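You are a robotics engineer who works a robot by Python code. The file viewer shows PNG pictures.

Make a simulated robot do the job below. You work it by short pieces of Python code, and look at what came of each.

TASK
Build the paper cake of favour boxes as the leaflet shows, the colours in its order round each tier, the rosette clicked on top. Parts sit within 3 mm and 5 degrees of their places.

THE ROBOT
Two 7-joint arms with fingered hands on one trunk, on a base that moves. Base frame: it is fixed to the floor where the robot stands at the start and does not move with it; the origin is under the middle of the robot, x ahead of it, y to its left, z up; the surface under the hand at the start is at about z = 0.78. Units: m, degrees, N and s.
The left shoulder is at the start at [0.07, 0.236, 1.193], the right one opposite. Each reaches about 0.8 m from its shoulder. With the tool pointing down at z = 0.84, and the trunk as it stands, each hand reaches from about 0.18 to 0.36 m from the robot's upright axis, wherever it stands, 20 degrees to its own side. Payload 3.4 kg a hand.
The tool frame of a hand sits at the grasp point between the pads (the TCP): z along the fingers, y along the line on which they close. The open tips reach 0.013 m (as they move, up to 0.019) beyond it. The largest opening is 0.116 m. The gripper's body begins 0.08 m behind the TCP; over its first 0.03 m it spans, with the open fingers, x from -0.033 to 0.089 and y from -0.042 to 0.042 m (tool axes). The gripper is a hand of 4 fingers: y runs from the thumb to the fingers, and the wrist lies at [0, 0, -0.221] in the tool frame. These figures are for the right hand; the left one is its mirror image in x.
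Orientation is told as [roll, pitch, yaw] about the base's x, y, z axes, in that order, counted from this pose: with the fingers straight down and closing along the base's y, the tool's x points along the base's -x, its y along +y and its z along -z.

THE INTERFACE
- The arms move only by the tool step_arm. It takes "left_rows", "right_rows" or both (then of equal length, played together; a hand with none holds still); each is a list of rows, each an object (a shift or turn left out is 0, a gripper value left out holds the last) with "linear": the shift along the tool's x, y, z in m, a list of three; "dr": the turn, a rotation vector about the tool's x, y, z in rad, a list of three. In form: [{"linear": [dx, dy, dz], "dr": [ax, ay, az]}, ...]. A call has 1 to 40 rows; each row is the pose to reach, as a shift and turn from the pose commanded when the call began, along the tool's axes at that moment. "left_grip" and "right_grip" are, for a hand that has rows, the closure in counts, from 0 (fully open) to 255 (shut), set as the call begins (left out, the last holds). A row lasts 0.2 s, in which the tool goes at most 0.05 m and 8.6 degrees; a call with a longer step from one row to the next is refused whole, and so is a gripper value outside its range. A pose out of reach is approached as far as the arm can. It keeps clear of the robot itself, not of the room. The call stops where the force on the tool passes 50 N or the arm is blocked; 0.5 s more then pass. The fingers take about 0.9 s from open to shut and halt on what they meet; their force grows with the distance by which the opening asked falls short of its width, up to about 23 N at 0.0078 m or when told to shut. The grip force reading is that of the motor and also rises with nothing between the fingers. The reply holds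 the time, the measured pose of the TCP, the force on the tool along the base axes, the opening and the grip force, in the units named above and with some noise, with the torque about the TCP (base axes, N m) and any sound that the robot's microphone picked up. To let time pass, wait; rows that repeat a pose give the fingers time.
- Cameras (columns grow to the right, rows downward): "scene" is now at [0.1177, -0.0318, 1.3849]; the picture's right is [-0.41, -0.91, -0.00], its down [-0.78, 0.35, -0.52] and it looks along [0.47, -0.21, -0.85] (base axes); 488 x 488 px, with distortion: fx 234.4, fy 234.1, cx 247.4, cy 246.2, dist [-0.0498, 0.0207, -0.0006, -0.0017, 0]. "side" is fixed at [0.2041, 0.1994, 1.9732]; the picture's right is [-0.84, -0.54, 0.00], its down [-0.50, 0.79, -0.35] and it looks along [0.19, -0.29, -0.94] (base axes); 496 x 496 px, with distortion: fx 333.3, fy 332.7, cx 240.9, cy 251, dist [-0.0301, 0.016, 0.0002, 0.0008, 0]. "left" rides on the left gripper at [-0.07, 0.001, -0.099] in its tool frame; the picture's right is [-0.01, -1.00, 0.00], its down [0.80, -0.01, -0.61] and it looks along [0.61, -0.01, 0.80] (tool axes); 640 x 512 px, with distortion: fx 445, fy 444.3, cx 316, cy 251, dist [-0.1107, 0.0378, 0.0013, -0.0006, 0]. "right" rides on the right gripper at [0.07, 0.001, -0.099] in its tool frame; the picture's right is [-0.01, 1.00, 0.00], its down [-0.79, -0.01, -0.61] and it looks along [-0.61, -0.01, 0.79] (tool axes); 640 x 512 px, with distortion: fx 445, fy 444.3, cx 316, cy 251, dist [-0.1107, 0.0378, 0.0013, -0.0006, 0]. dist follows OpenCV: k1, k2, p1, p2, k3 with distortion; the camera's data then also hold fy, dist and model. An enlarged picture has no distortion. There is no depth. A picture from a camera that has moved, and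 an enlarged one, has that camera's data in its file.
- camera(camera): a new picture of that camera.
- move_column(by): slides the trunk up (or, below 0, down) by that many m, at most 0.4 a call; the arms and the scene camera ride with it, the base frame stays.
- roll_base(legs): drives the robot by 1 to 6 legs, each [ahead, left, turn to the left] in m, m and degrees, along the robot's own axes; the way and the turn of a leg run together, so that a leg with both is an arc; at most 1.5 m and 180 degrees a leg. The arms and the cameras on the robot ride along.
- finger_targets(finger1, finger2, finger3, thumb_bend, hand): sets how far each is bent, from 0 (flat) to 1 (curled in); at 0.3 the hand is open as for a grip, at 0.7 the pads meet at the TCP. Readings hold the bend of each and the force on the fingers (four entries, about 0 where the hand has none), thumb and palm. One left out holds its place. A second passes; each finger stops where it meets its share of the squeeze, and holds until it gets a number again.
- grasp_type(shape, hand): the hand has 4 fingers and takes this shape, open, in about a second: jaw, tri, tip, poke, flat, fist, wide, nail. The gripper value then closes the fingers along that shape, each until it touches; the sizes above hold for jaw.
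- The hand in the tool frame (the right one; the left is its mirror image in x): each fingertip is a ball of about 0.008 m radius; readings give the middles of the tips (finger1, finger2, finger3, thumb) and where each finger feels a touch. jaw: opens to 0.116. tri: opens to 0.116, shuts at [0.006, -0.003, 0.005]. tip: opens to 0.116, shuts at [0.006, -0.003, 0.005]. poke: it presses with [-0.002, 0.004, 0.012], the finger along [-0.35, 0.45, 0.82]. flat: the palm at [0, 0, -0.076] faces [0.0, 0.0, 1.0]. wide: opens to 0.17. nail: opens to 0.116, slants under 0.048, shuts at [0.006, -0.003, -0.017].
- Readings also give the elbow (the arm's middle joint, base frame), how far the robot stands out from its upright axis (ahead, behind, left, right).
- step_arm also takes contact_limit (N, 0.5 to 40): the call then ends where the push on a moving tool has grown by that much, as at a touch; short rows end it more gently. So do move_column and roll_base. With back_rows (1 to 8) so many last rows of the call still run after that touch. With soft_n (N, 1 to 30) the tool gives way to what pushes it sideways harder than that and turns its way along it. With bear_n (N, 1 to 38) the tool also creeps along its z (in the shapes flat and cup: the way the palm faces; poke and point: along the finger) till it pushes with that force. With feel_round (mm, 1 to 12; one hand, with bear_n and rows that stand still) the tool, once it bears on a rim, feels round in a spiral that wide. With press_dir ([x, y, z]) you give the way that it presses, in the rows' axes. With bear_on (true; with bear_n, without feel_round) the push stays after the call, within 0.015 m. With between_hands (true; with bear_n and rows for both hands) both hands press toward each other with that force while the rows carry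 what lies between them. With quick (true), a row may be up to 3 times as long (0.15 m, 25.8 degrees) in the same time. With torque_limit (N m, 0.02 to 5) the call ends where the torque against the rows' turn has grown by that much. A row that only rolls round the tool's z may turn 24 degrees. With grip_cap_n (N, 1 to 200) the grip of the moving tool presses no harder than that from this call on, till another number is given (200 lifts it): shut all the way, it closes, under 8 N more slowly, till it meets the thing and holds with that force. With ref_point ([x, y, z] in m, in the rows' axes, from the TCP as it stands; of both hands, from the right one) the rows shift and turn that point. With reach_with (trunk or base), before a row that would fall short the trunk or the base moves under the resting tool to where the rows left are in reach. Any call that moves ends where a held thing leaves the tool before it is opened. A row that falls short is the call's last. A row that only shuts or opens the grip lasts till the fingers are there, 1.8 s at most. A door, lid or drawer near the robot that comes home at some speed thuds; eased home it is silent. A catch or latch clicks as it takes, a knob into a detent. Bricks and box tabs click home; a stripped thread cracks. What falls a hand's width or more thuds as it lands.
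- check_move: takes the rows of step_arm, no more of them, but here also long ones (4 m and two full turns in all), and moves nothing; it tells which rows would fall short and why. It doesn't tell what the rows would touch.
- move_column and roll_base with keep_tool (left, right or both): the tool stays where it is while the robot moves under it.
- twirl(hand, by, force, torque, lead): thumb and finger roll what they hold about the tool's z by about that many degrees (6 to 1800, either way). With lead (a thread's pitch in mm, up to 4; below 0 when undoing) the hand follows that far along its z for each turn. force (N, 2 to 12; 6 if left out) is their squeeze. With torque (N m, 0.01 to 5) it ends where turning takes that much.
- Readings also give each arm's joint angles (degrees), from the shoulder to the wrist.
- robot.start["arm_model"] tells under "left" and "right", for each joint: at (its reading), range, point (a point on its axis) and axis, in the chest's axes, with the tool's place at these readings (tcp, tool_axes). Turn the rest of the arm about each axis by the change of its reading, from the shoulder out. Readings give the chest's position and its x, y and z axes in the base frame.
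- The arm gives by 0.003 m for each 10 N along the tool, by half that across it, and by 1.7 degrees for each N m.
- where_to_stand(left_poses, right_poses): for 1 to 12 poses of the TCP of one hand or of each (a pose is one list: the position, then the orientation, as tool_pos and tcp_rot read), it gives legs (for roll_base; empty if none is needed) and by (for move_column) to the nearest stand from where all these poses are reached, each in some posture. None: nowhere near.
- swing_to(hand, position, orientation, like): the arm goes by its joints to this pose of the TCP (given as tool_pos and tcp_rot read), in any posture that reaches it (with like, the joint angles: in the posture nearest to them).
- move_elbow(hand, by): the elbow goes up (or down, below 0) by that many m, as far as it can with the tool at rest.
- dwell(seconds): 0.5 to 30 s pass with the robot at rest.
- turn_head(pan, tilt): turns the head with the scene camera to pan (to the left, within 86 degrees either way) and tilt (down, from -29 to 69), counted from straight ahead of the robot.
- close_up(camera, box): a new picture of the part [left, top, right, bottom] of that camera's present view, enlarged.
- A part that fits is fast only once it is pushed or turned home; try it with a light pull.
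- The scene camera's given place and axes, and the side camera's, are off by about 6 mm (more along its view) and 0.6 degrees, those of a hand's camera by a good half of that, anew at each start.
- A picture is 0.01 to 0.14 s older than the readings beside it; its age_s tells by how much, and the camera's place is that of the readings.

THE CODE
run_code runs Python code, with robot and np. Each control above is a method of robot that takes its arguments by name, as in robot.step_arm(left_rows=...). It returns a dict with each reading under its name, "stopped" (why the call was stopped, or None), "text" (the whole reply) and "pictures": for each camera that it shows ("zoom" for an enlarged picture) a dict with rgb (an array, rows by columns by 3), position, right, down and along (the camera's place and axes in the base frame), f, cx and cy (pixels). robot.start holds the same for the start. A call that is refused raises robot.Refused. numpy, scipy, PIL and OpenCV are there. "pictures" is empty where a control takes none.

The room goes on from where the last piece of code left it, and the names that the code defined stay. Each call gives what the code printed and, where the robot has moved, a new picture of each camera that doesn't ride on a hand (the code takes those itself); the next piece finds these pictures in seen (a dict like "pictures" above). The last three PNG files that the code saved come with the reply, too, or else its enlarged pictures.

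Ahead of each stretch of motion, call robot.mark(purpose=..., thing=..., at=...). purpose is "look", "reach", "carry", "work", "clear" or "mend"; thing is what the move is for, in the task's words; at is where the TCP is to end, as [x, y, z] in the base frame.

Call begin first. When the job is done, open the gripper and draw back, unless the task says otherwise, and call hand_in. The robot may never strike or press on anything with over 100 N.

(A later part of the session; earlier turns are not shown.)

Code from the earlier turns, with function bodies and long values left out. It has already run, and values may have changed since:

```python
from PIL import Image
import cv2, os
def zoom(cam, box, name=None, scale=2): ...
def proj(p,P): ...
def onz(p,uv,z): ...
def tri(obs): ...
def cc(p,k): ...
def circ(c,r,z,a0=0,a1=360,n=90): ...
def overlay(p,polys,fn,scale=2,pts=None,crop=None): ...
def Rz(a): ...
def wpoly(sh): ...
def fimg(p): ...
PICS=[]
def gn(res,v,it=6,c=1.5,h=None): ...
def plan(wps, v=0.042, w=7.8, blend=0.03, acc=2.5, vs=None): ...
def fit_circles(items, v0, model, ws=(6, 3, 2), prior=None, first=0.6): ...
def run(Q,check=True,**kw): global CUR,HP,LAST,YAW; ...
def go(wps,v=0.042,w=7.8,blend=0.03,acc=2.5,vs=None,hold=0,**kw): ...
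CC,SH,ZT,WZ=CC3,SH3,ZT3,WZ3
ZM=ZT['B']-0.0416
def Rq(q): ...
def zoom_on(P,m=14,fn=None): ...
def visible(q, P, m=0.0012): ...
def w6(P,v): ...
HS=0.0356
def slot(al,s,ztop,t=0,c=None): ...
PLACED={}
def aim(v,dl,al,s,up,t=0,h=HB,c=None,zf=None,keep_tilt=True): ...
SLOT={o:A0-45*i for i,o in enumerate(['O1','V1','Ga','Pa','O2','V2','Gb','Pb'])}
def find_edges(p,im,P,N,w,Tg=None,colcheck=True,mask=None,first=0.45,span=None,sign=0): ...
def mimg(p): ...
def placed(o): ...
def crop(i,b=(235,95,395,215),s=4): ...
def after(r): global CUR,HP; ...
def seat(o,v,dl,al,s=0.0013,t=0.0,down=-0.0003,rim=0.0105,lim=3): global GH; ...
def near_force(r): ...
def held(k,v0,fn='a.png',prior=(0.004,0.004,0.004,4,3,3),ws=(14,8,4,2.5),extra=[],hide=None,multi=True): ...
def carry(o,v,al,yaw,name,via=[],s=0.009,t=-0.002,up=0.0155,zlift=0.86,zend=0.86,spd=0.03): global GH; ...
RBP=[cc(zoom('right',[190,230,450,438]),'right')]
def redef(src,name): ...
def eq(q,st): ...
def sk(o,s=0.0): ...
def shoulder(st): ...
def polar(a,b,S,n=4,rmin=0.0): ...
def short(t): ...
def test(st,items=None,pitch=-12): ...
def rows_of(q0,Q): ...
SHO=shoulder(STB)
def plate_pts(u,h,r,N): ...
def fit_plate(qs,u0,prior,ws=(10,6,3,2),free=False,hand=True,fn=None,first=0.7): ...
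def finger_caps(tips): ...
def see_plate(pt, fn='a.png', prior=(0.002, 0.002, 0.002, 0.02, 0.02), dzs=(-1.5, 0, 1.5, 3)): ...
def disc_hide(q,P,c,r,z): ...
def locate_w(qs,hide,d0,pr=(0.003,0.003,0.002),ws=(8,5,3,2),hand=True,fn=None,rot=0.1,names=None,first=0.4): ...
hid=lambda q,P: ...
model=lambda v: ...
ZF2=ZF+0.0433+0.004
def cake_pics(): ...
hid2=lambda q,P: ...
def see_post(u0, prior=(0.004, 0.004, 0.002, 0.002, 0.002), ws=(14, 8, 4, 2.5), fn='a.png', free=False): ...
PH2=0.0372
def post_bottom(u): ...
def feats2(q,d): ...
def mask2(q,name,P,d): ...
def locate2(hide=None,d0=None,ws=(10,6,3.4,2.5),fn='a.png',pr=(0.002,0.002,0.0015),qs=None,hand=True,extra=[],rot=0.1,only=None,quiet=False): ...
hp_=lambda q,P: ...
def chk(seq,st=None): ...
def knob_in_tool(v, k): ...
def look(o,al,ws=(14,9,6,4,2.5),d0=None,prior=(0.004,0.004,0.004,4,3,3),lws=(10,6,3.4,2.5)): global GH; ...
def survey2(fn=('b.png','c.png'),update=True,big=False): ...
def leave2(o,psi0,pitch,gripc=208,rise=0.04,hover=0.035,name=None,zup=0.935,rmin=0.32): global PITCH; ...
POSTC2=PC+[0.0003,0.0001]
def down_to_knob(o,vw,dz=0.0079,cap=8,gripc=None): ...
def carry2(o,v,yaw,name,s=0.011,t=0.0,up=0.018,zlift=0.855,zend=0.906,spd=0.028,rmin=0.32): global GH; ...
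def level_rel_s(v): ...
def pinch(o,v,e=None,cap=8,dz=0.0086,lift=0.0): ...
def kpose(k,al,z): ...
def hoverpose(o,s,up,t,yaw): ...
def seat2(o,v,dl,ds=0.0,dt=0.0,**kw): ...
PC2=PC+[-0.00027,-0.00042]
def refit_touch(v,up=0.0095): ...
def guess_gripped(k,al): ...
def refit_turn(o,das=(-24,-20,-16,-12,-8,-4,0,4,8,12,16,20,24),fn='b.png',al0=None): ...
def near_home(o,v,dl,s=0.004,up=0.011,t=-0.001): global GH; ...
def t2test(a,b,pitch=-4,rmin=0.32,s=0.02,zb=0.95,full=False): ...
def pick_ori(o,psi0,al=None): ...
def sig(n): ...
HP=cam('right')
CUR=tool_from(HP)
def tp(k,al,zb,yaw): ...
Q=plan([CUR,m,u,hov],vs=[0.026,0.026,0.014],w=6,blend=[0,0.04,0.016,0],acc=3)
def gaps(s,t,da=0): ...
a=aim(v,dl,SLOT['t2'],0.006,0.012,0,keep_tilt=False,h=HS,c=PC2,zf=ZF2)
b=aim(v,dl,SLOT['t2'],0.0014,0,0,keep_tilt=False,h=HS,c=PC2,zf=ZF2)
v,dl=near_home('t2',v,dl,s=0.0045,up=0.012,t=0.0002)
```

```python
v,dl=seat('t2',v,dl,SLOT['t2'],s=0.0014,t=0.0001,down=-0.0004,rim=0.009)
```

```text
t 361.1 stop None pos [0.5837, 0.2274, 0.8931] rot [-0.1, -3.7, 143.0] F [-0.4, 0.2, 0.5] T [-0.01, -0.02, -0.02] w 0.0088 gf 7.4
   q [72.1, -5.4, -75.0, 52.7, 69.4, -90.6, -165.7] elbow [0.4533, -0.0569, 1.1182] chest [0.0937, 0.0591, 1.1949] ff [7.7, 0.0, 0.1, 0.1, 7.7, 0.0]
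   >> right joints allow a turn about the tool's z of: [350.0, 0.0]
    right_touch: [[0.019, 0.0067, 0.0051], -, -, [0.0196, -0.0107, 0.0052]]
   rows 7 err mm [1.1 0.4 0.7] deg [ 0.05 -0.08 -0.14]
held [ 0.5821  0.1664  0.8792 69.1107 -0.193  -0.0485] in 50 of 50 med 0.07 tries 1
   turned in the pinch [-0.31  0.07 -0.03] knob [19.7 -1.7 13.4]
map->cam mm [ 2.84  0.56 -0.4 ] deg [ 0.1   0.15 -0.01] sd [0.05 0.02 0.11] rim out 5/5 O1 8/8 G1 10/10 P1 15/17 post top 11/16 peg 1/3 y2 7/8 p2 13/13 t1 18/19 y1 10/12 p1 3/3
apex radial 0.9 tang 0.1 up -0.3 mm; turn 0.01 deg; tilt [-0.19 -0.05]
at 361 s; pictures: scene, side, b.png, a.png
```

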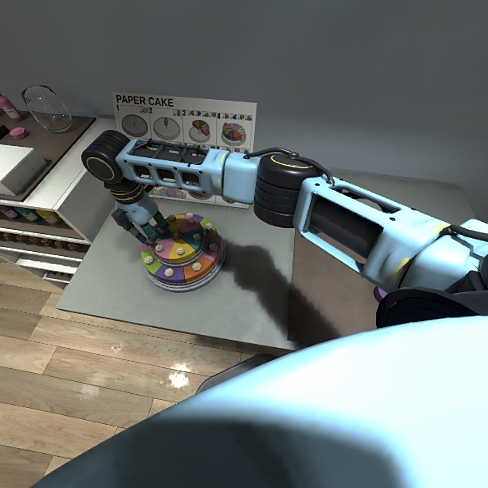

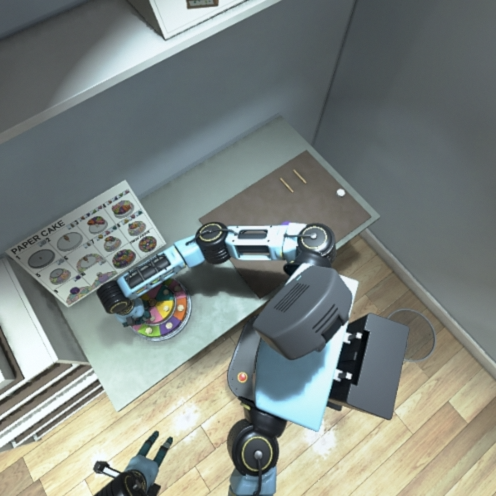

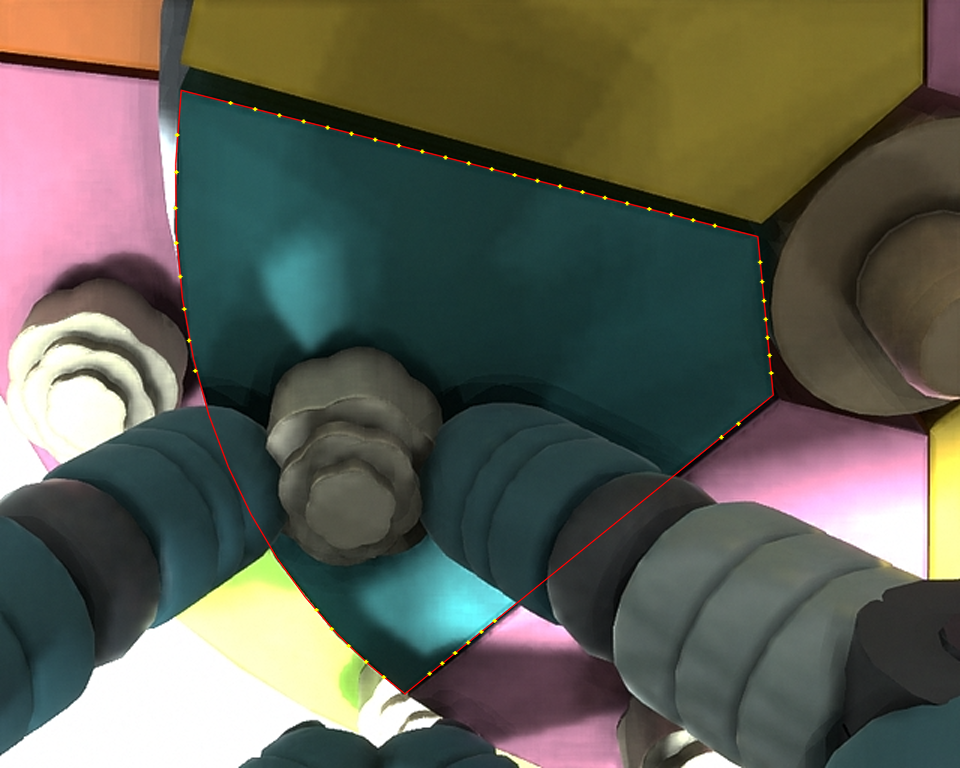

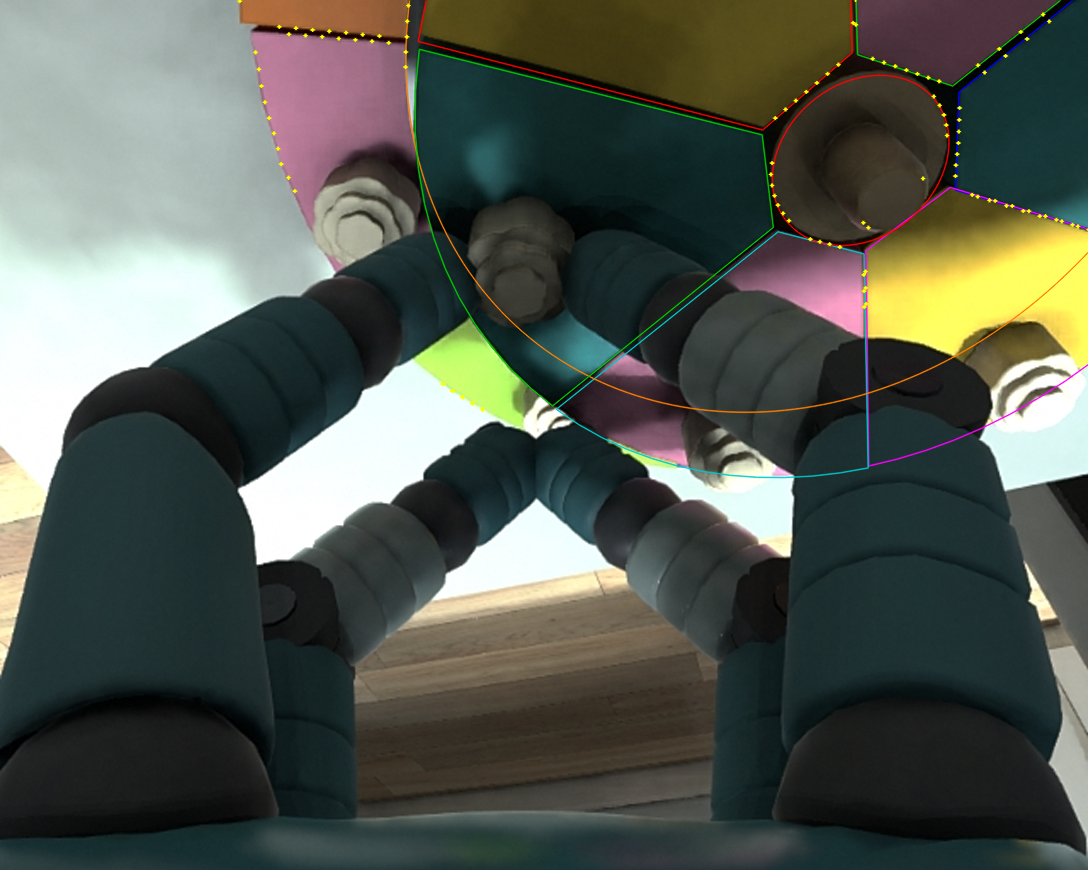

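```python
placed('t2'); ROT=0
print(type(RBP),len(RBP))
def rot_desc(q): return np.round(q['position'],3),np.round(q['along'],2),np.asarray(q['rgb']).shape
ims=[]
for q in (RBP if isinstance(RBP,list) else list(RBP.values())):
    print(rot_desc(q)); ims.append(cv2.resize(np.asarray(q['rgb']).astype(np.uint8),(640,512)))
Image.fromarray(np.hstack(ims[:3])).save('a.png')
import os; print(sorted(os.listdir('.')))
```

```text
<class 'list'> 2
(array([ 0.38 , -0.197,  0.973]), array([-0.23, -0.59, -0.78]), (512, 640, 3))
(array([ 0.384, -0.197,  0.944]), array([-0.23, -0.59, -0.78]), (512, 640, 3))
['.link', '.mark', '.new', '.shown', 'a.png', 'b.png', 'c.png', 'leaf.png', 'leaf2.png', 'mat.png', 'now.json', 'pics', 'printed.txt']
at 361 s; pictures: a.png
```

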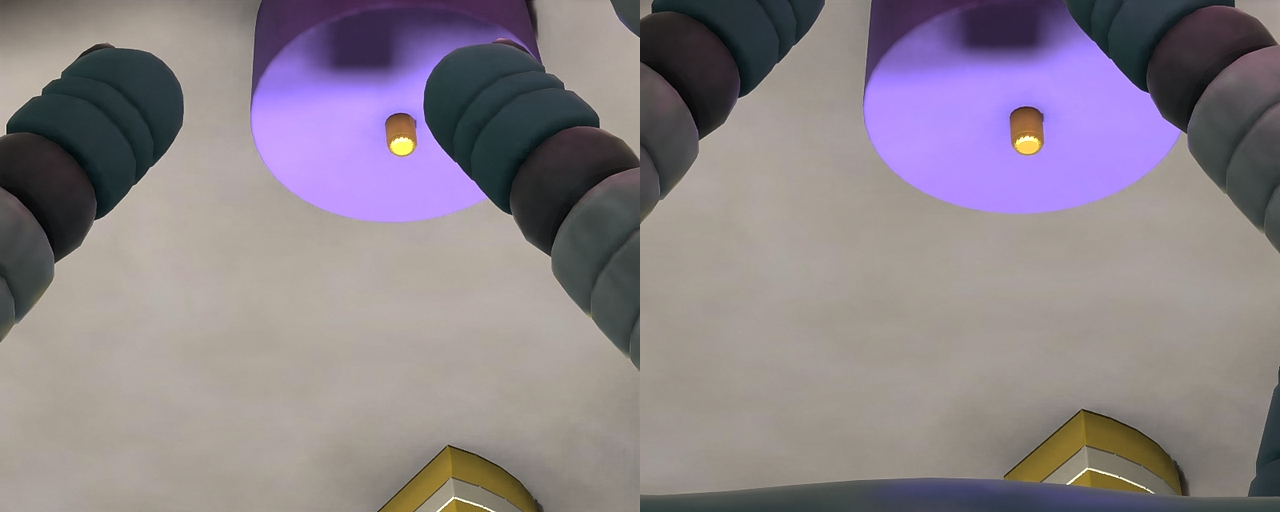

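```python
print(os.getcwd())
for f in ('leaf.png','leaf2.png'): print(Image.open(f).size)
Image.open('leaf2.png').save('a.png'); Image.open('leaf.png').save('b.png')
q=zoom('scene',[360,255,430,325],'c.png')
```

```text
/workdir/runs/start0
(496, 496)
(488, 488)
at 361 s; pictures: a.png, b.png, c.png
```

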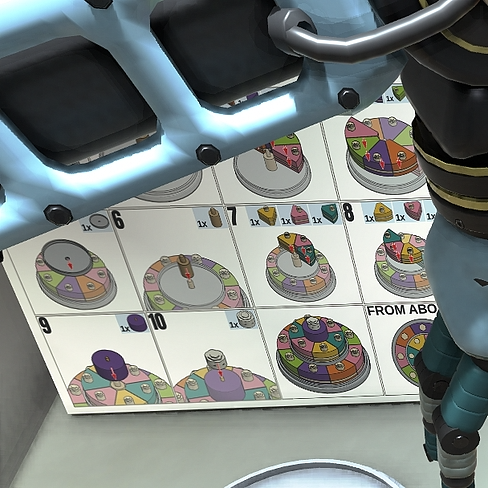

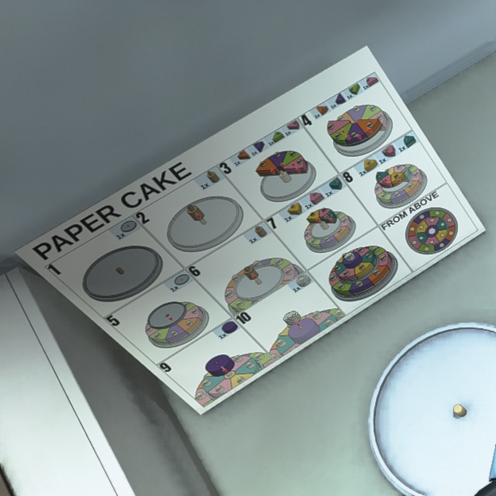

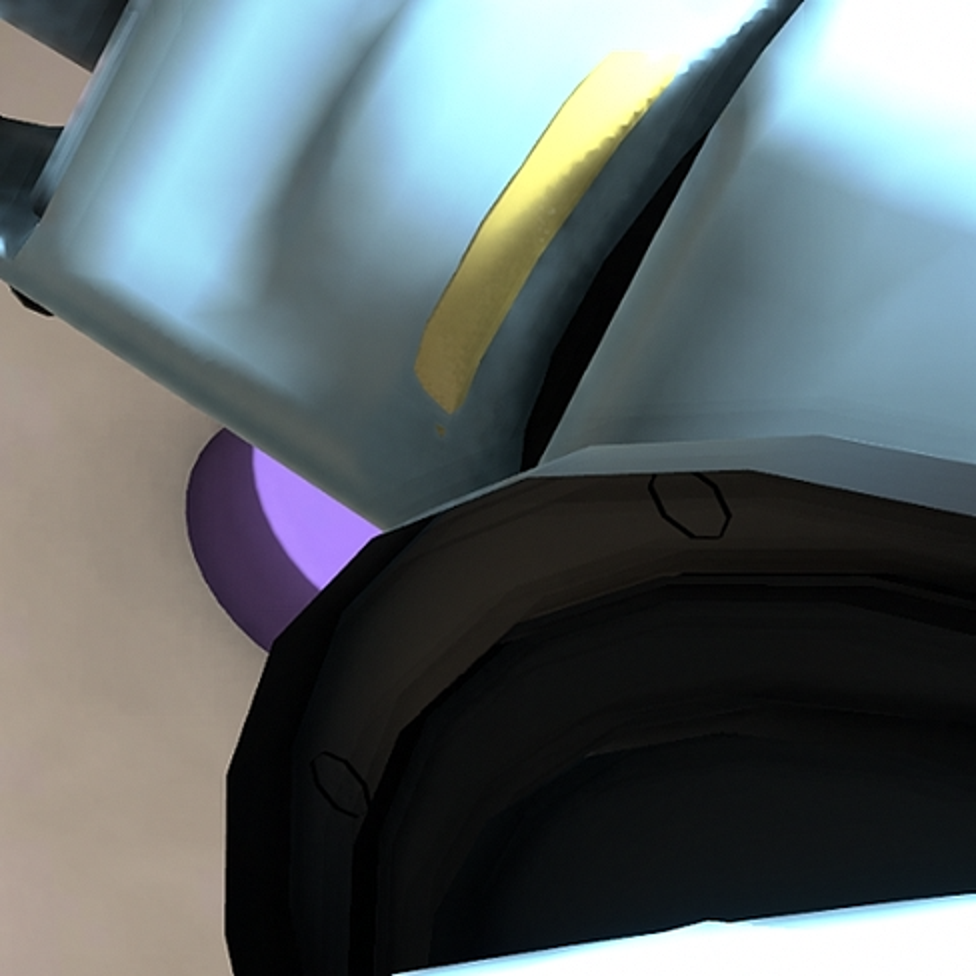

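```python
print(RBP[0].keys(), RBP[0]['f'], RBP[0]['cx'], RBP[0]['cy'])
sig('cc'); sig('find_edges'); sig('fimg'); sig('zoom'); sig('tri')
print(tri([RBP[0],RBP[1]],[(402,147),(388,145)]) if 0 else '')
print(type(PICS), len(PICS))
print(os.listdir('pics')[-12:], len(os.listdir('pics')))
```

```text
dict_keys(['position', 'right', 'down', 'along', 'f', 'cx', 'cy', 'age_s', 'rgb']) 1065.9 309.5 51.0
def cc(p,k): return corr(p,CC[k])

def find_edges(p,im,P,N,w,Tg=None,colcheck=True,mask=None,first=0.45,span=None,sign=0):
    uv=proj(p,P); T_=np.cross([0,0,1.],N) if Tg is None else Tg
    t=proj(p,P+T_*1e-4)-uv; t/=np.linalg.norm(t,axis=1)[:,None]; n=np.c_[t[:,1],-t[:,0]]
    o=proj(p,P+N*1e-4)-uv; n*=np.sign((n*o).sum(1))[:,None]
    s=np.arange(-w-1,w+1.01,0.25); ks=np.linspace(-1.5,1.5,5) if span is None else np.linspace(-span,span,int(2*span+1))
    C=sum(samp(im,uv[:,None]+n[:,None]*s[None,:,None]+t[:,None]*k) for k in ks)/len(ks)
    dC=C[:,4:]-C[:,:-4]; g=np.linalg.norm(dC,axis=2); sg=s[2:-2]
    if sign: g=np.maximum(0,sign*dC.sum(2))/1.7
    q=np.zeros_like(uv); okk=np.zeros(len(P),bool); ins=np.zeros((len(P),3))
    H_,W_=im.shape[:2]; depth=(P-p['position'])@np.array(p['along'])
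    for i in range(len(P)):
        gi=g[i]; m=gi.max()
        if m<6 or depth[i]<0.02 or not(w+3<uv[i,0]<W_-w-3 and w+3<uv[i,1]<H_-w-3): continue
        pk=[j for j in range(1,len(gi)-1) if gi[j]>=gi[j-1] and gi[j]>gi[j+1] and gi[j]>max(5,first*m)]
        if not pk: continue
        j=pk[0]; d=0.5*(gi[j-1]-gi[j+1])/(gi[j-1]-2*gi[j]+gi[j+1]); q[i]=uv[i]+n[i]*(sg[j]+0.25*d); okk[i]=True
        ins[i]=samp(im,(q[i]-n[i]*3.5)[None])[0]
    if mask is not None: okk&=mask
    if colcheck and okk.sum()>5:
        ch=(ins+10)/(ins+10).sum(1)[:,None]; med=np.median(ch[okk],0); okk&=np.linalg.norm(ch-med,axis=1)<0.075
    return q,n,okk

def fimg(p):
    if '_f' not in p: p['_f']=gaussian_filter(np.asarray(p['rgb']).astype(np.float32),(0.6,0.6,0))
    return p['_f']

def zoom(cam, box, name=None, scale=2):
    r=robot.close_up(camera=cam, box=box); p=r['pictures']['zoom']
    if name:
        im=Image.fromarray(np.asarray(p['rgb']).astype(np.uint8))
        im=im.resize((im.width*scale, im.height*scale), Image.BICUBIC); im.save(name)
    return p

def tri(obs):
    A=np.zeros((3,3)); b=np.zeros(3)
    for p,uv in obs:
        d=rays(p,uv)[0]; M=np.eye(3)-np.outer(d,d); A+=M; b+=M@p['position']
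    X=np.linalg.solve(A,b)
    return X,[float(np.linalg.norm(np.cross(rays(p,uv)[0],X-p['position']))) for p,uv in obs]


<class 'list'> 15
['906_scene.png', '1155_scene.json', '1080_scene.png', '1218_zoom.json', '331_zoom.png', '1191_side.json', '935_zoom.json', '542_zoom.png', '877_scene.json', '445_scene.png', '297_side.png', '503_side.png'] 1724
at 361 s; pictures: none, as the robot has not moved
```

```python
print(tri([(RBP[0],(402,147)),(RBP[1],(388,145))]))
for q,uvs in ((RBP[0],[(251,112),(390,221),(395,8),(402,147),(401,124)]),(RBP[1],[(224,110),(383,213),(385,2),(388,145),(387,119)])):
    for z in (0.8145,0.8185,0.8225): print(z,np.round([onz(q,uv,z)[0] if np.ndim(onz(q,uv,z))>1 else onz(q,uv,z) for uv in uvs],4)[:,:2].tolist())
import json
fs=sorted(os.listdir('pics'),key=lambda f:int(f.split('_')[0])); print([f for f in fs if f.endswith('png') and ('scene' in f or 'side' in f)][-30:])
print(json.load(open('pics/'+[f for f in fs if f.endswith('scene.json')][-1])))
```

```text
(array([ 0.3428, -0.3385,  0.8246]), [0.0005587388154408347, 0.0005587388154407717])
0.8145 [[0.3156, -0.3279], [0.3311, -0.3691], [0.351, -0.3138], [0.3408, -0.3485], [0.3426, -0.3422]]
0.8185 [[0.3172, -0.3246], [0.3323, -0.3648], [0.3517, -0.3109], [0.3417, -0.3447], [0.3436, -0.3386]]
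0.8225 [[0.3189, -0.3213], [0.3335, -0.3605], [0.3524, -0.3079], [0.3427, -0.3409], [0.3445, -0.3349]]
0.8145 [[0.3139, -0.3293], [0.3308, -0.37], [0.3506, -0.3146], [0.3388, -0.3501], [0.3411, -0.3429]]
0.8185 [[0.316, -0.3252], [0.3324, -0.3647], [0.3516, -0.311], [0.3402, -0.3454], [0.3424, -0.3384]]
0.8225 [[0.3182, -0.3212], [0.3341, -0.3594], [0.3526, -0.3074], [0.3416, -0.3407], [0.3437, -0.334]]
['1210_side.png', '1210_scene.png', '1227_side.png', '1227_scene.png', '1238_side.png', '1238_scene.png', '1246_scene.png', '1246_side.png', '1251_side.png', '1253_scene.png', '1255_side.png', '1255_scene.png', '1262_side.png', '1262_scene.png', '1268_scene.png', '1268_side.png', '1271_side.png', '1271_scene.png', '1276_scene.png', '1276_side.png', '1278_scene.png', '1278_side.png', '1287_scene.png', '1287_side.png', '1289_scene.png', '1289_side.png', '1298_side.png', '1298_scene.png', '1307_side.png', '1307_scene.png']
{'position': [0.2132, 0.0547, 1.386], 'right': [-0.2163, -0.9763, 0.0024], 'down': [-0.8331, 0.1833, -0.5218], 'along': [0.509, -0.1149, -0.853], 'f': 234.4, 'cx': 247.4, 'cy': 246.2, 'fy': 234.1, 'dist': [-0.0498, 0.0207, -0.0006, -0.0017, 0], 'model': 'radial', 'age_s': 0.029}
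at 361 s; pictures: none, as the robot has not moved
```

```python
def loadpic(n,k):
    d=json.load(open(f'pics/{n}_{k}.json')); d['rgb']=np.asarray(Image.open(f'pics/{n}_{k}.png').convert('RGB'))
    for a in ('position','right','down','along'): d[a]=np.array(d[a])
    return d
items=[(RBP[0],0,100,300,1),(RBP[1],0,100,320,1),(RBP[0],0,40,100,1),(RBP[1],0,40,100,1)]
vb,ni,nn,med,M_=fit_circles(items,[0.3425,-0.338,0.8185,0.029],lambda v:[tuple(v)],ws=(14,8,4,2),prior=[0.01,0.01,0.01,0.01]); print(vb,ni,nn,med)
a=overlay(RBP[1],[circ(vb[:2],vb[3],vb[2]),circ(vb[:2],0.003,vb[2]),circ(vb[:2],0.0025,vb[2]+0.006)],'a.png',scale=2,crop=[200,0,600,260])
print(CC.keys() if isinstance(CC,dict) else CC); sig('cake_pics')
sc=loadpic(1246,'scene'); sd=loadpic(1246,'side')
try:
    s1=cc(sc,'scene'); s2=cc(sd,'side')
    i1=overlay(s1,[circ(vb[:2],vb[3],vb[2]),circ(vb[:2],vb[3],ZM)],None,scale=8,crop=[360,265,420,325]); i2=overlay(s2,[circ(vb[:2],vb[3],vb[2]),circ((0.243,-0.60),0.0135,ZM+0.01)],None,scale=6,crop=[270,175,360,255])
    Image.fromarray(np.hstack([i1,i2])).save('b.png')
except Exception as ex: print(ex)
```

```text
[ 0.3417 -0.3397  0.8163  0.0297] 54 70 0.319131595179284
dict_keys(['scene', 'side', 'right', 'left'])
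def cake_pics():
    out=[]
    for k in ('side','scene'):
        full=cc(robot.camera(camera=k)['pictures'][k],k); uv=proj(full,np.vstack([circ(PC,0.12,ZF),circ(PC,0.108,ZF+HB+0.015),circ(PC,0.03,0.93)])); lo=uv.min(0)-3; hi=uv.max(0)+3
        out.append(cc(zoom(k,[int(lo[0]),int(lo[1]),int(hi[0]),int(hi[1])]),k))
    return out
at 361 s; pictures: a.png, b.png
```

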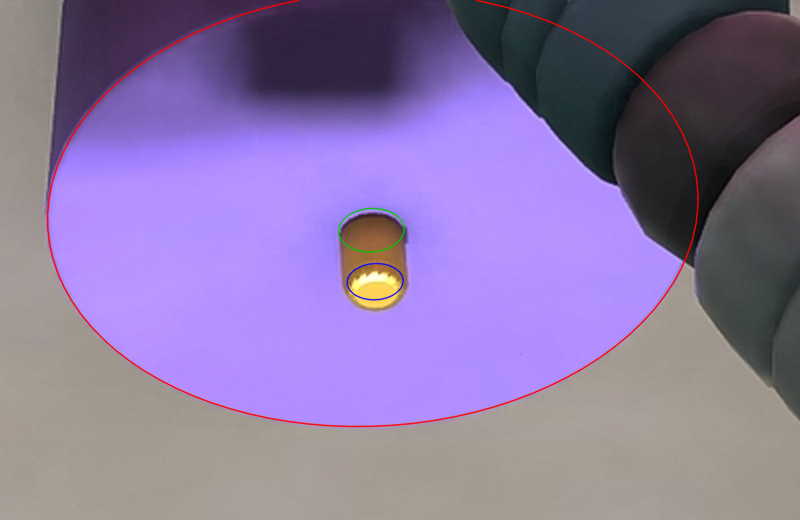

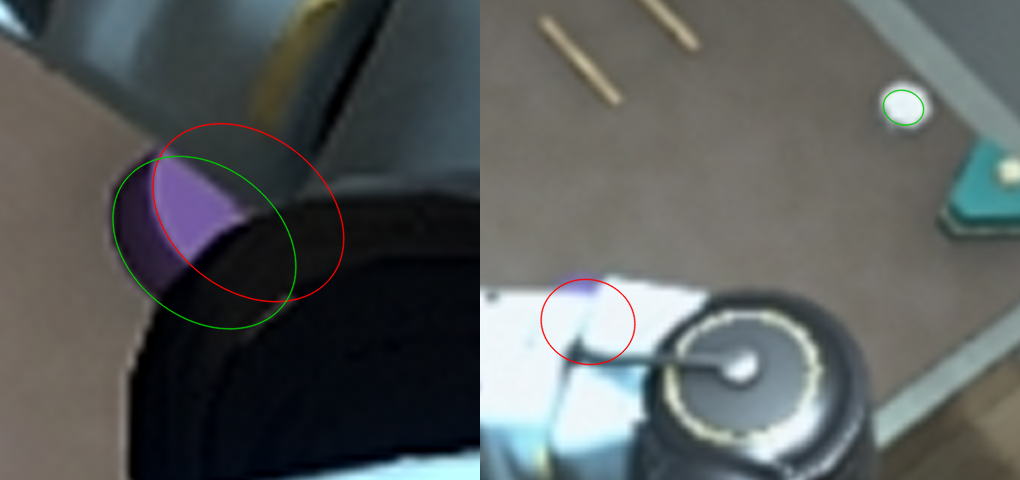

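```python
RB=0.0295; HBX=0.028; BX=np.array([0.342,-0.339])
up0=CUR.copy(); up0[2]=0.935
for yaw in (99,70,39,10,-21,-50,-81,-111):
    h=np.r_[BX,0.86,yaw,0,0]; g=np.r_[BX,0.810,yaw,0,0]
    via=polar(up0,h,SHO,4,0.30)
    print(yaw, short(chk([up0]+via+[h,g])))
u=see_post(np.r_[POSTC2+dl[:2],ZF2+PH2+dl[2],0,0],prior=(0.002,0.002,0.0005,0.002,0.002),ws=(8,4,2.5))
print(u[:3]-dl, POSTC2, PC2)
```

```text
99 ok
70 ok
39 ok
10 ok
-21 ok
-50 ok
-81 ok
-111 ok
post top [582.3 166.2 880.3] tilt [-0.04  0.06] [13.5 37.2 14. ] in 125 of 125 sd [0.06 0.02 0.11 1.51 1.67] in tool [35.7 50.7 11.2]
[0.5795 0.1657 0.8807] [0.5791 0.1659] [0.579 0.165]
at 361 s; pictures: scene, side, a.png
```

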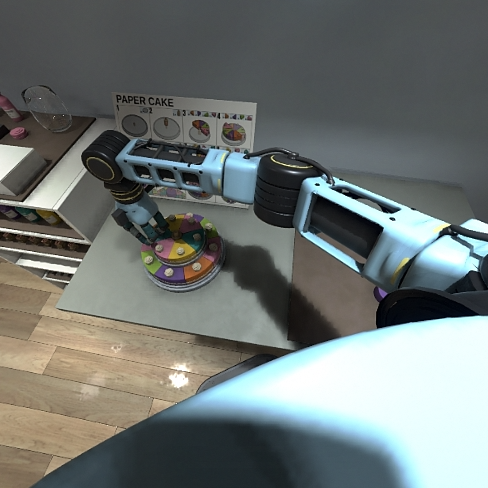

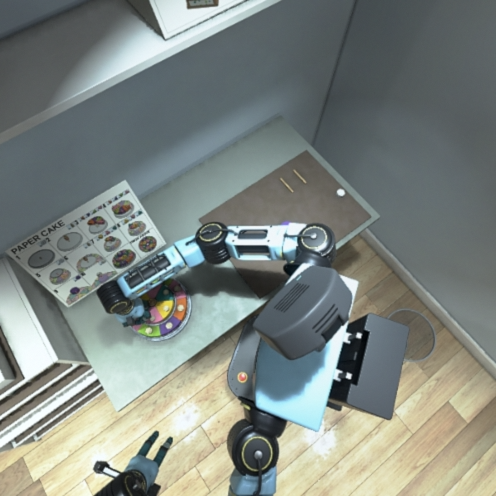

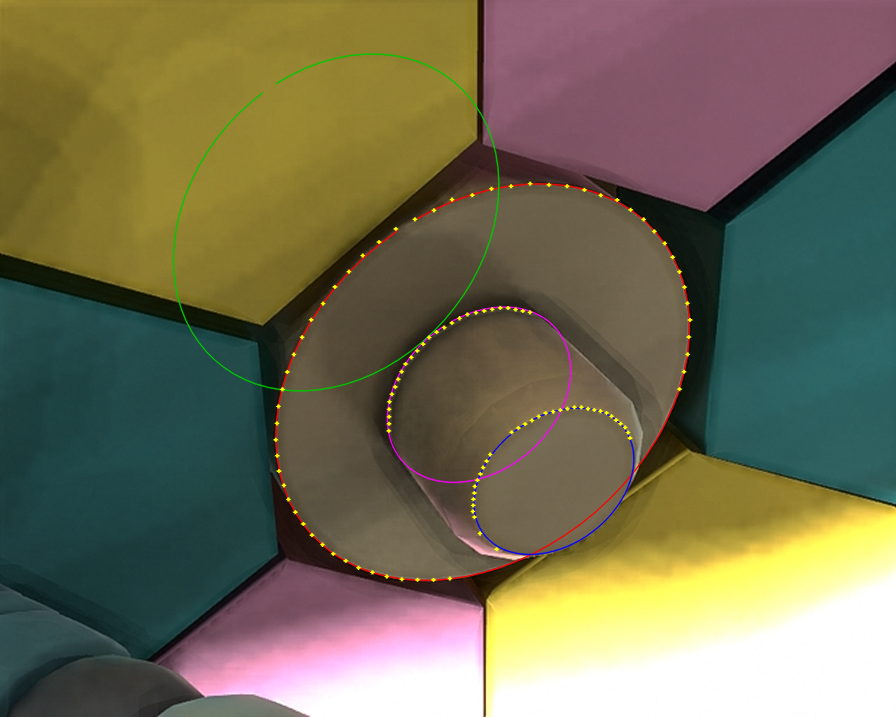

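```python
POSTC2=np.array([0.5793,0.1658])
h=np.r_[BX,0.862,35,0,0]; u_=h.copy(); u_[2]+=0.035
l=CUR.copy(); l[2]=0.937; l[3]-=0.5
st_=CUR.copy(); st_[2]+=0.002; s0=CUR.copy(); s0[2]+=0.0004
via=polar(l,u_,SHO,4,0.30)
for q in via: q[2]=max(q[2],0.925)
Q=plan([st_,l]+via+[u_,h],vs=[0.026]+[0.043]*(len(via)+1)+[0.025],blend=[0.025,0.02]+[0.08]*len(via)+[0.03,0.03])
robot.mark(purpose='reach',thing='round purple box',at=[0.342,-0.339,0.811])
r=run(np.vstack([s0,st_,Q]),right_grip=218)
Image.fromarray(np.asarray(HP['rgb']).astype(np.uint8)).save('b.png')
print(survey2('a.png'))
```

```text
t 367.8 stop None pos [0.3401, -0.3392, 0.8633] rot [-0.2, 0.0, 35.1] F [-0.5, 0.2, -0.3] T [0.03, 0.01, -0.01] w 0.0237 gf 0.1
   q [46.9, 132.1, -94.5, 141.4, 77.1, -44.9, -99.7] elbow [0.1385, -0.4001, 1.3059] chest [0.0932, 0.0578, 1.195] ff [0.1, 0.0, 0.0, 0.0, 0.0, 0.0]
   >> right joints allow a turn about the tool's z of: [280.0, -70.0]
   rows 24 err mm [-3.  -0.4  1.2] deg [ 0.15 -0.2   0.24]
side cake shift [-0.22  0.26] small plate - PC [ 0.25 -0.71]
   y2 radial 0.7 tang 0.3 (knob -0.8) turn -1.18 in 61 of 61
   p2 radial 0.1 tang -0.1 (knob -1.2) turn -1.16 in 64 of 64
   t1 radial 1.0 tang -1.3 (knob -2.0) turn -0.81 in 73 of 81
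   y1 radial 0.5 tang -0.1 (knob -1.0) turn -0.97 in 117 of 117
   p1 radial 1.0 tang 0.2 (knob -0.5) turn -0.79 in 103 of 103
   t2 radial 0.7 tang 0.3 (knob -0.2) turn -0.46 in 65 of 65
Traceback (most recent call last):
  File "code185", line 11, in <module>
    print(survey2('a.png'))
          ~~~~~~~^^^^^^^^^
  File "code12", line 16, in overlay
    if fn: Image.fromarray(im).save(fn)
           ~~~~~~~~~~~~~~~~~~~~~~~~^^^^
ValueError: unknown file extension:
at 368 s; pictures: scene, side, b.png
```

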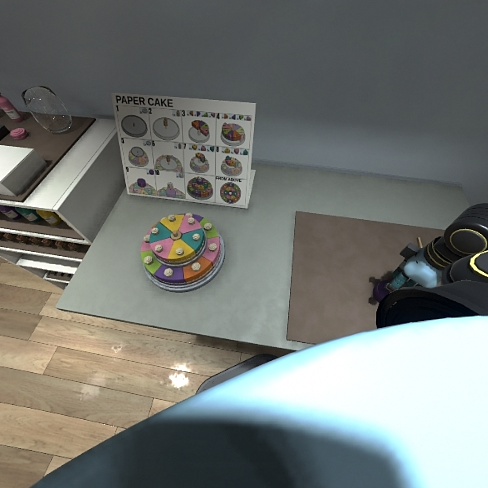

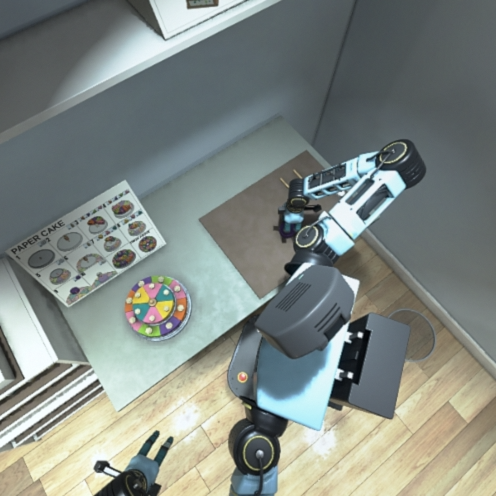

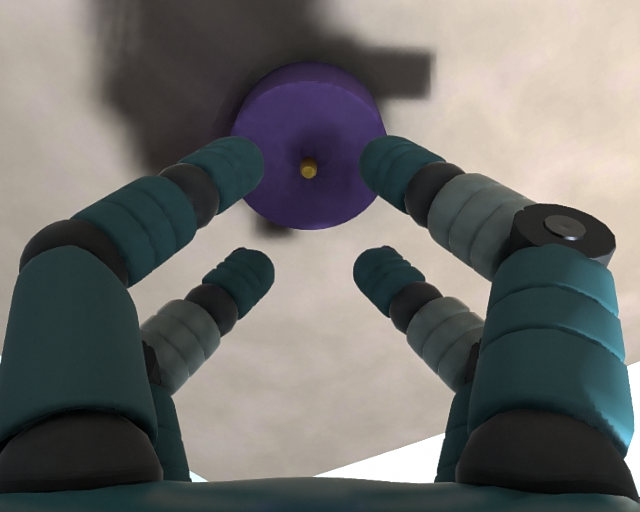

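```python
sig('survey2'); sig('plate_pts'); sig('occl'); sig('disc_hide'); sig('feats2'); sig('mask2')
src='''
def see_box(u0,prior=(0.004,0.004,0.002,0.002,0.002),ws=(14,8,4,2.5),fn='a.png',free=False,foot=True):
    # u: centre of the lid, tilts; then radius, height, peg height, peg radius
    u=np.r_[u0[:5],RB,HBX,PGB,PRB]; u0=u.copy(); pr=np.r_[prior,np.array([0.001,0.002,0.002,0.0005])*(1 if free else 1e-3)]
    an=np.radians(np.arange(0,360,4.)); N=np.c_[np.cos(an),np.sin(an),0*an]
    G=lambda u:[(0,u[5],'top'),(-u[6],u[5],'foot'),(u[7],u[8]-0.0007,'peg'),(0,u[8],'pegfoot')]
    q=zoom_on(np.vstack([plate_pts(u,h,rr+0.003,N) for h,rr,_ in G(u)]),m=22)
    for w in ws:
        M=[]
        for ci,(h,rr,nm) in enumerate(G(u)):
            P=plate_pts(u,h,rr,N); D=q['position']-P; D[:,2]=0; fac=(D*N).sum(1)/np.linalg.norm(D,axis=1); m=visible(q,P,0.002)
            if nm=='foot': m&=(fac>0.3)&foot
            if nm=='peg': m&=(w<4.5)&(np.arange(len(N))%4==0)
            if nm=='pegfoot': m&=(fac>0.3)&(w<4.5)&(np.arange(len(N))%3==0)
            if m.sum()<3: continue
            e,n,ok=find_edges(q,fimg(q),P,N,w,colcheck=False,first=0.6,mask=m)
            if ok.sum()>3: M.append((ci,N[ok],e[ok],n[ok]))
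        def res(x):
            g=G(x); r=np.concatenate([((proj(q,plate_pts(x,g[ci][0],g[ci][1],Nn))-e)*n).sum(1)/(1.0 if ci<2 else 2.0) for ci,Nn,e,n in M]); return np.r_[r,(x-u0)/pr],len(r)
        u,r,cov=gn(res,u,c=max(1,w/2))
    R=Rq(CUR); print('box lid',np.round(u[:3]*1000,1),'tilt',np.round(np.degrees(u[3:5]),2),np.round(u[5:]*1000,2),'in',int((np.abs(r)<2).sum()),'of',len(r),'sd',np.round(np.sqrt(np.diag(cov))[:5]*1000,2),'in tool',np.round(R.T@(u[:3]-CUR[:3])*1000,1))
    if fn: overlay(q,[plate_pts(u,h,rr,N) for h,rr,nm in G(u)],fn,scale=1.4,pts=np.vstack([m[2] for m in M]))
    return u
'''
PGB=0.0075; PRB=0.003
exec(src)
ub=see_box(np.r_[BX,ZM+HBX,0,0],prior=(0.005,0.005,0.0007,0.002,0.002),ws=(24,14,8,4,2.5),free=True)
```

```text
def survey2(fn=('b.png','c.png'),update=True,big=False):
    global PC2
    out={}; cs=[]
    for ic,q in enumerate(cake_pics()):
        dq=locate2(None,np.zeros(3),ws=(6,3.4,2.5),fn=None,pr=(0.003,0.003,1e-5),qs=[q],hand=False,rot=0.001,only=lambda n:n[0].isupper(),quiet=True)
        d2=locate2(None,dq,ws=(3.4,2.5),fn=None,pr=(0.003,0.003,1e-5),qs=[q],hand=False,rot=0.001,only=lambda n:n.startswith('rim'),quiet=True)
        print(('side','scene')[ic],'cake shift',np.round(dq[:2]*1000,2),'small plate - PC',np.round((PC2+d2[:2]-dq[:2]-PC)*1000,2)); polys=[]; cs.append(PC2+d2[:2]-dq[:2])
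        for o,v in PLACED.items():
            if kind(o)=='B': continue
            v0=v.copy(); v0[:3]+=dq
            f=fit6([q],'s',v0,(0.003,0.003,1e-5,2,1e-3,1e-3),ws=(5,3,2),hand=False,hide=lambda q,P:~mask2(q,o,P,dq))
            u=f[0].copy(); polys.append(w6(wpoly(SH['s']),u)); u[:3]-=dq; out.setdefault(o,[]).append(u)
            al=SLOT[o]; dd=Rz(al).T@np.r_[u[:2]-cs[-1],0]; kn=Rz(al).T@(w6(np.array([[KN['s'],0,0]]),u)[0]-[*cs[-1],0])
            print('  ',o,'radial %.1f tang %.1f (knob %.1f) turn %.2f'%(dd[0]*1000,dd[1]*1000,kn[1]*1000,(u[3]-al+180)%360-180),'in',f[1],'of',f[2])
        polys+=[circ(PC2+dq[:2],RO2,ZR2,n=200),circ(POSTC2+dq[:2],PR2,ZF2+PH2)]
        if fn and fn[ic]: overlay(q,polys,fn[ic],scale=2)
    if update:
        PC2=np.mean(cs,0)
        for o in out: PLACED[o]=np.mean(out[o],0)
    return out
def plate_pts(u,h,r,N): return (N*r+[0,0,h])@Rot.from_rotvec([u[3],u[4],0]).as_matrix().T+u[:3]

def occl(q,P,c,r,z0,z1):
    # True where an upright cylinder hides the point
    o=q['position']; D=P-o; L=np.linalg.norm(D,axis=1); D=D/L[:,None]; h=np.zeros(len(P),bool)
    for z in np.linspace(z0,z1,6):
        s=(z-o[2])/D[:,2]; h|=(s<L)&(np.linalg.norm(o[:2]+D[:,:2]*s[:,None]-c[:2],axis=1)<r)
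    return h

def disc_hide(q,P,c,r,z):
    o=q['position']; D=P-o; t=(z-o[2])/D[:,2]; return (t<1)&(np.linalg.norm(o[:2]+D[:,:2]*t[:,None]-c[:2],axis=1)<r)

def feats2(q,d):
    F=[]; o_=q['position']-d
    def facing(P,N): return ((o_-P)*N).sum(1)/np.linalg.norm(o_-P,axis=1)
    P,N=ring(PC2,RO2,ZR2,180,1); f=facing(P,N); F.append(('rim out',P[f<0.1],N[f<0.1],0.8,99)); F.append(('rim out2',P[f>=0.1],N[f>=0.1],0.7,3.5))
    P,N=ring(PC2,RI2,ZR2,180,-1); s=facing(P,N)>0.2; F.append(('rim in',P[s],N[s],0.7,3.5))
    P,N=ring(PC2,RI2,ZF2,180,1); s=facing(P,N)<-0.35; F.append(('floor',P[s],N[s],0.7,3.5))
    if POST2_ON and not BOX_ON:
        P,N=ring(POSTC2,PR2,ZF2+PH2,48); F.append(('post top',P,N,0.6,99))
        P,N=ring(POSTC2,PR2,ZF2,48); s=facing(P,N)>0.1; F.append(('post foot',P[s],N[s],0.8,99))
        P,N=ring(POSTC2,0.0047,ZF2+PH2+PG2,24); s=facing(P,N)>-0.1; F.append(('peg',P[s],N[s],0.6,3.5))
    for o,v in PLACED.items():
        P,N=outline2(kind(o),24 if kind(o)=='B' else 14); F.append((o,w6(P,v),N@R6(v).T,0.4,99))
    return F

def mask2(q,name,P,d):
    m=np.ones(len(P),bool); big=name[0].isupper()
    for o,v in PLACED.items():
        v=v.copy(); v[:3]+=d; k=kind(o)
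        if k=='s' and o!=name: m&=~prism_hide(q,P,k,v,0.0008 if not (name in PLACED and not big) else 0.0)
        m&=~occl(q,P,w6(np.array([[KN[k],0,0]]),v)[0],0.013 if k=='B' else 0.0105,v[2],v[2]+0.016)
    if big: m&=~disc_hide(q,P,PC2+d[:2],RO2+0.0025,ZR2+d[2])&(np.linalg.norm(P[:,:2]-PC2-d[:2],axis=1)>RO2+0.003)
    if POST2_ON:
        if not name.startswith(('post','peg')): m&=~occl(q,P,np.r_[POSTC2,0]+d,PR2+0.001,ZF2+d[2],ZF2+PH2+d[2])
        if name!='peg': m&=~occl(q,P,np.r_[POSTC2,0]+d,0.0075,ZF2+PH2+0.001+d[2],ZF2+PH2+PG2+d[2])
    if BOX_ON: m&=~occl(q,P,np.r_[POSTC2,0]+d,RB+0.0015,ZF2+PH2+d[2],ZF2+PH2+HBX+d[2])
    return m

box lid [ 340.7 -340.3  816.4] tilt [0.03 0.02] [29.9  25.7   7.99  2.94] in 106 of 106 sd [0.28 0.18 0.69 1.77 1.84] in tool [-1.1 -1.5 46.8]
at 368 s; pictures: a.png
```

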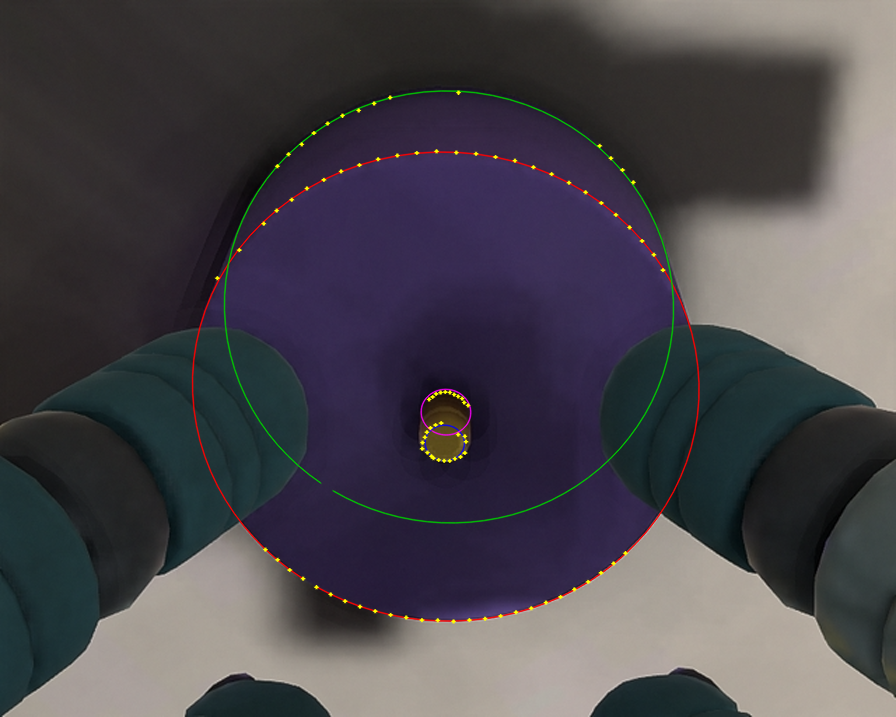

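```python
_=survey2(fn=('b.png','c.png'))
RB=0.030; HBX=0.026; PGB=0.008; PRB=0.003
tg=np.r_[ub[0]+0.0002,ub[1]+0.0002,0.8095,35,0,0]; t1=tg.copy(); t1[2]=0.83
robot.mark(purpose='reach',thing='round purple box',at=tg[:3].tolist())
r=go([t1,tg],v=0.011,blend=0.015,acc=2.5,right_grip=157,grip_cap_n=9)
ub=see_box(np.r_[ub[:3],0,0],prior=(0.004,0.004,0.003,0.002,0.002),ws=(24,14,8,4,2.5)); print(r['right_fingertips'])
```

```text
side cake shift [-0.22  0.26] small plate - PC [ 0.25 -0.71]
   y2 radial 0.7 tang 0.3 (knob -0.8) turn -1.19 in 61 of 61
   p2 radial 0.2 tang -0.1 (knob -1.2) turn -1.16 in 64 of 64
   t1 radial 1.0 tang -1.3 (knob -2.0) turn -0.79 in 73 of 81
   y1 radial 0.5 tang -0.1 (knob -1.0) turn -0.97 in 117 of 117
   p1 radial 1.0 tang 0.2 (knob -0.5) turn -0.80 in 103 of 103
   t2 radial 0.7 tang 0.3 (knob -0.2) turn -0.46 in 65 of 65
scene cake shift [0.27 0.14] small plate - PC [ 0.18 -0.8 ]
   y2 radial 0.8 tang 0.4 (knob -0.9) turn -1.31 in 59 of 59
   p2 radial 0.1 tang 0.2 (knob -1.2) turn -1.48 in 57 of 60
   t1 radial 1.1 tang -1.3 (knob -1.6) turn -0.23 in 107 of 107
   y1 radial 0.6 tang -0.1 (knob -1.1) turn -1.09 in 117 of 117
   p1 radial 1.0 tang 0.4 (knob -0.7) turn -1.11 in 94 of 94
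   t2 radial 0.9 tang 0.1 (knob -0.1) turn -0.27 in 58 of 59
t 369.7 stop None pos [0.342, -0.3401, 0.8095] rot [0.2, -0.3, 34.6] F [0.6, 0.0, 0.0] T [-0.01, -0.02, -0.02] w 0.0656 gf 0.1
   q [46.9, 121.8, -102.1, 134.7, 67.2, -39.8, -91.7] elbow [0.1694, -0.423, 1.2731] chest [0.0924, 0.0566, 1.1935] ff [0.0, 0.1, 0.1, 0.0, 0.0, 0.0]
   >> right joints allow a turn about the tool's z of: [280.0, -250.0]
   rows 8 err mm [ 1.3 -1.8  0.2] deg [-0.36  0.12 -0.21]
box lid [ 341.6 -341.5  815.9] tilt [-0.07 -0.04] [30. 26.  8.  3.] in 125 of 137 sd [0.04 0.03 0.07 1.44 1.44] in tool [ 0.2  0.6 -6.2]
[[0.0187, 0.0406, 0.0041], [-0.0191, 0.0416, 0.0049], [-0.0191, -0.0397, 0.0044], [0.0184, -0.04, 0.0051]]
at 370 s; pictures: scene, side, b.png, c.png, a.png
```

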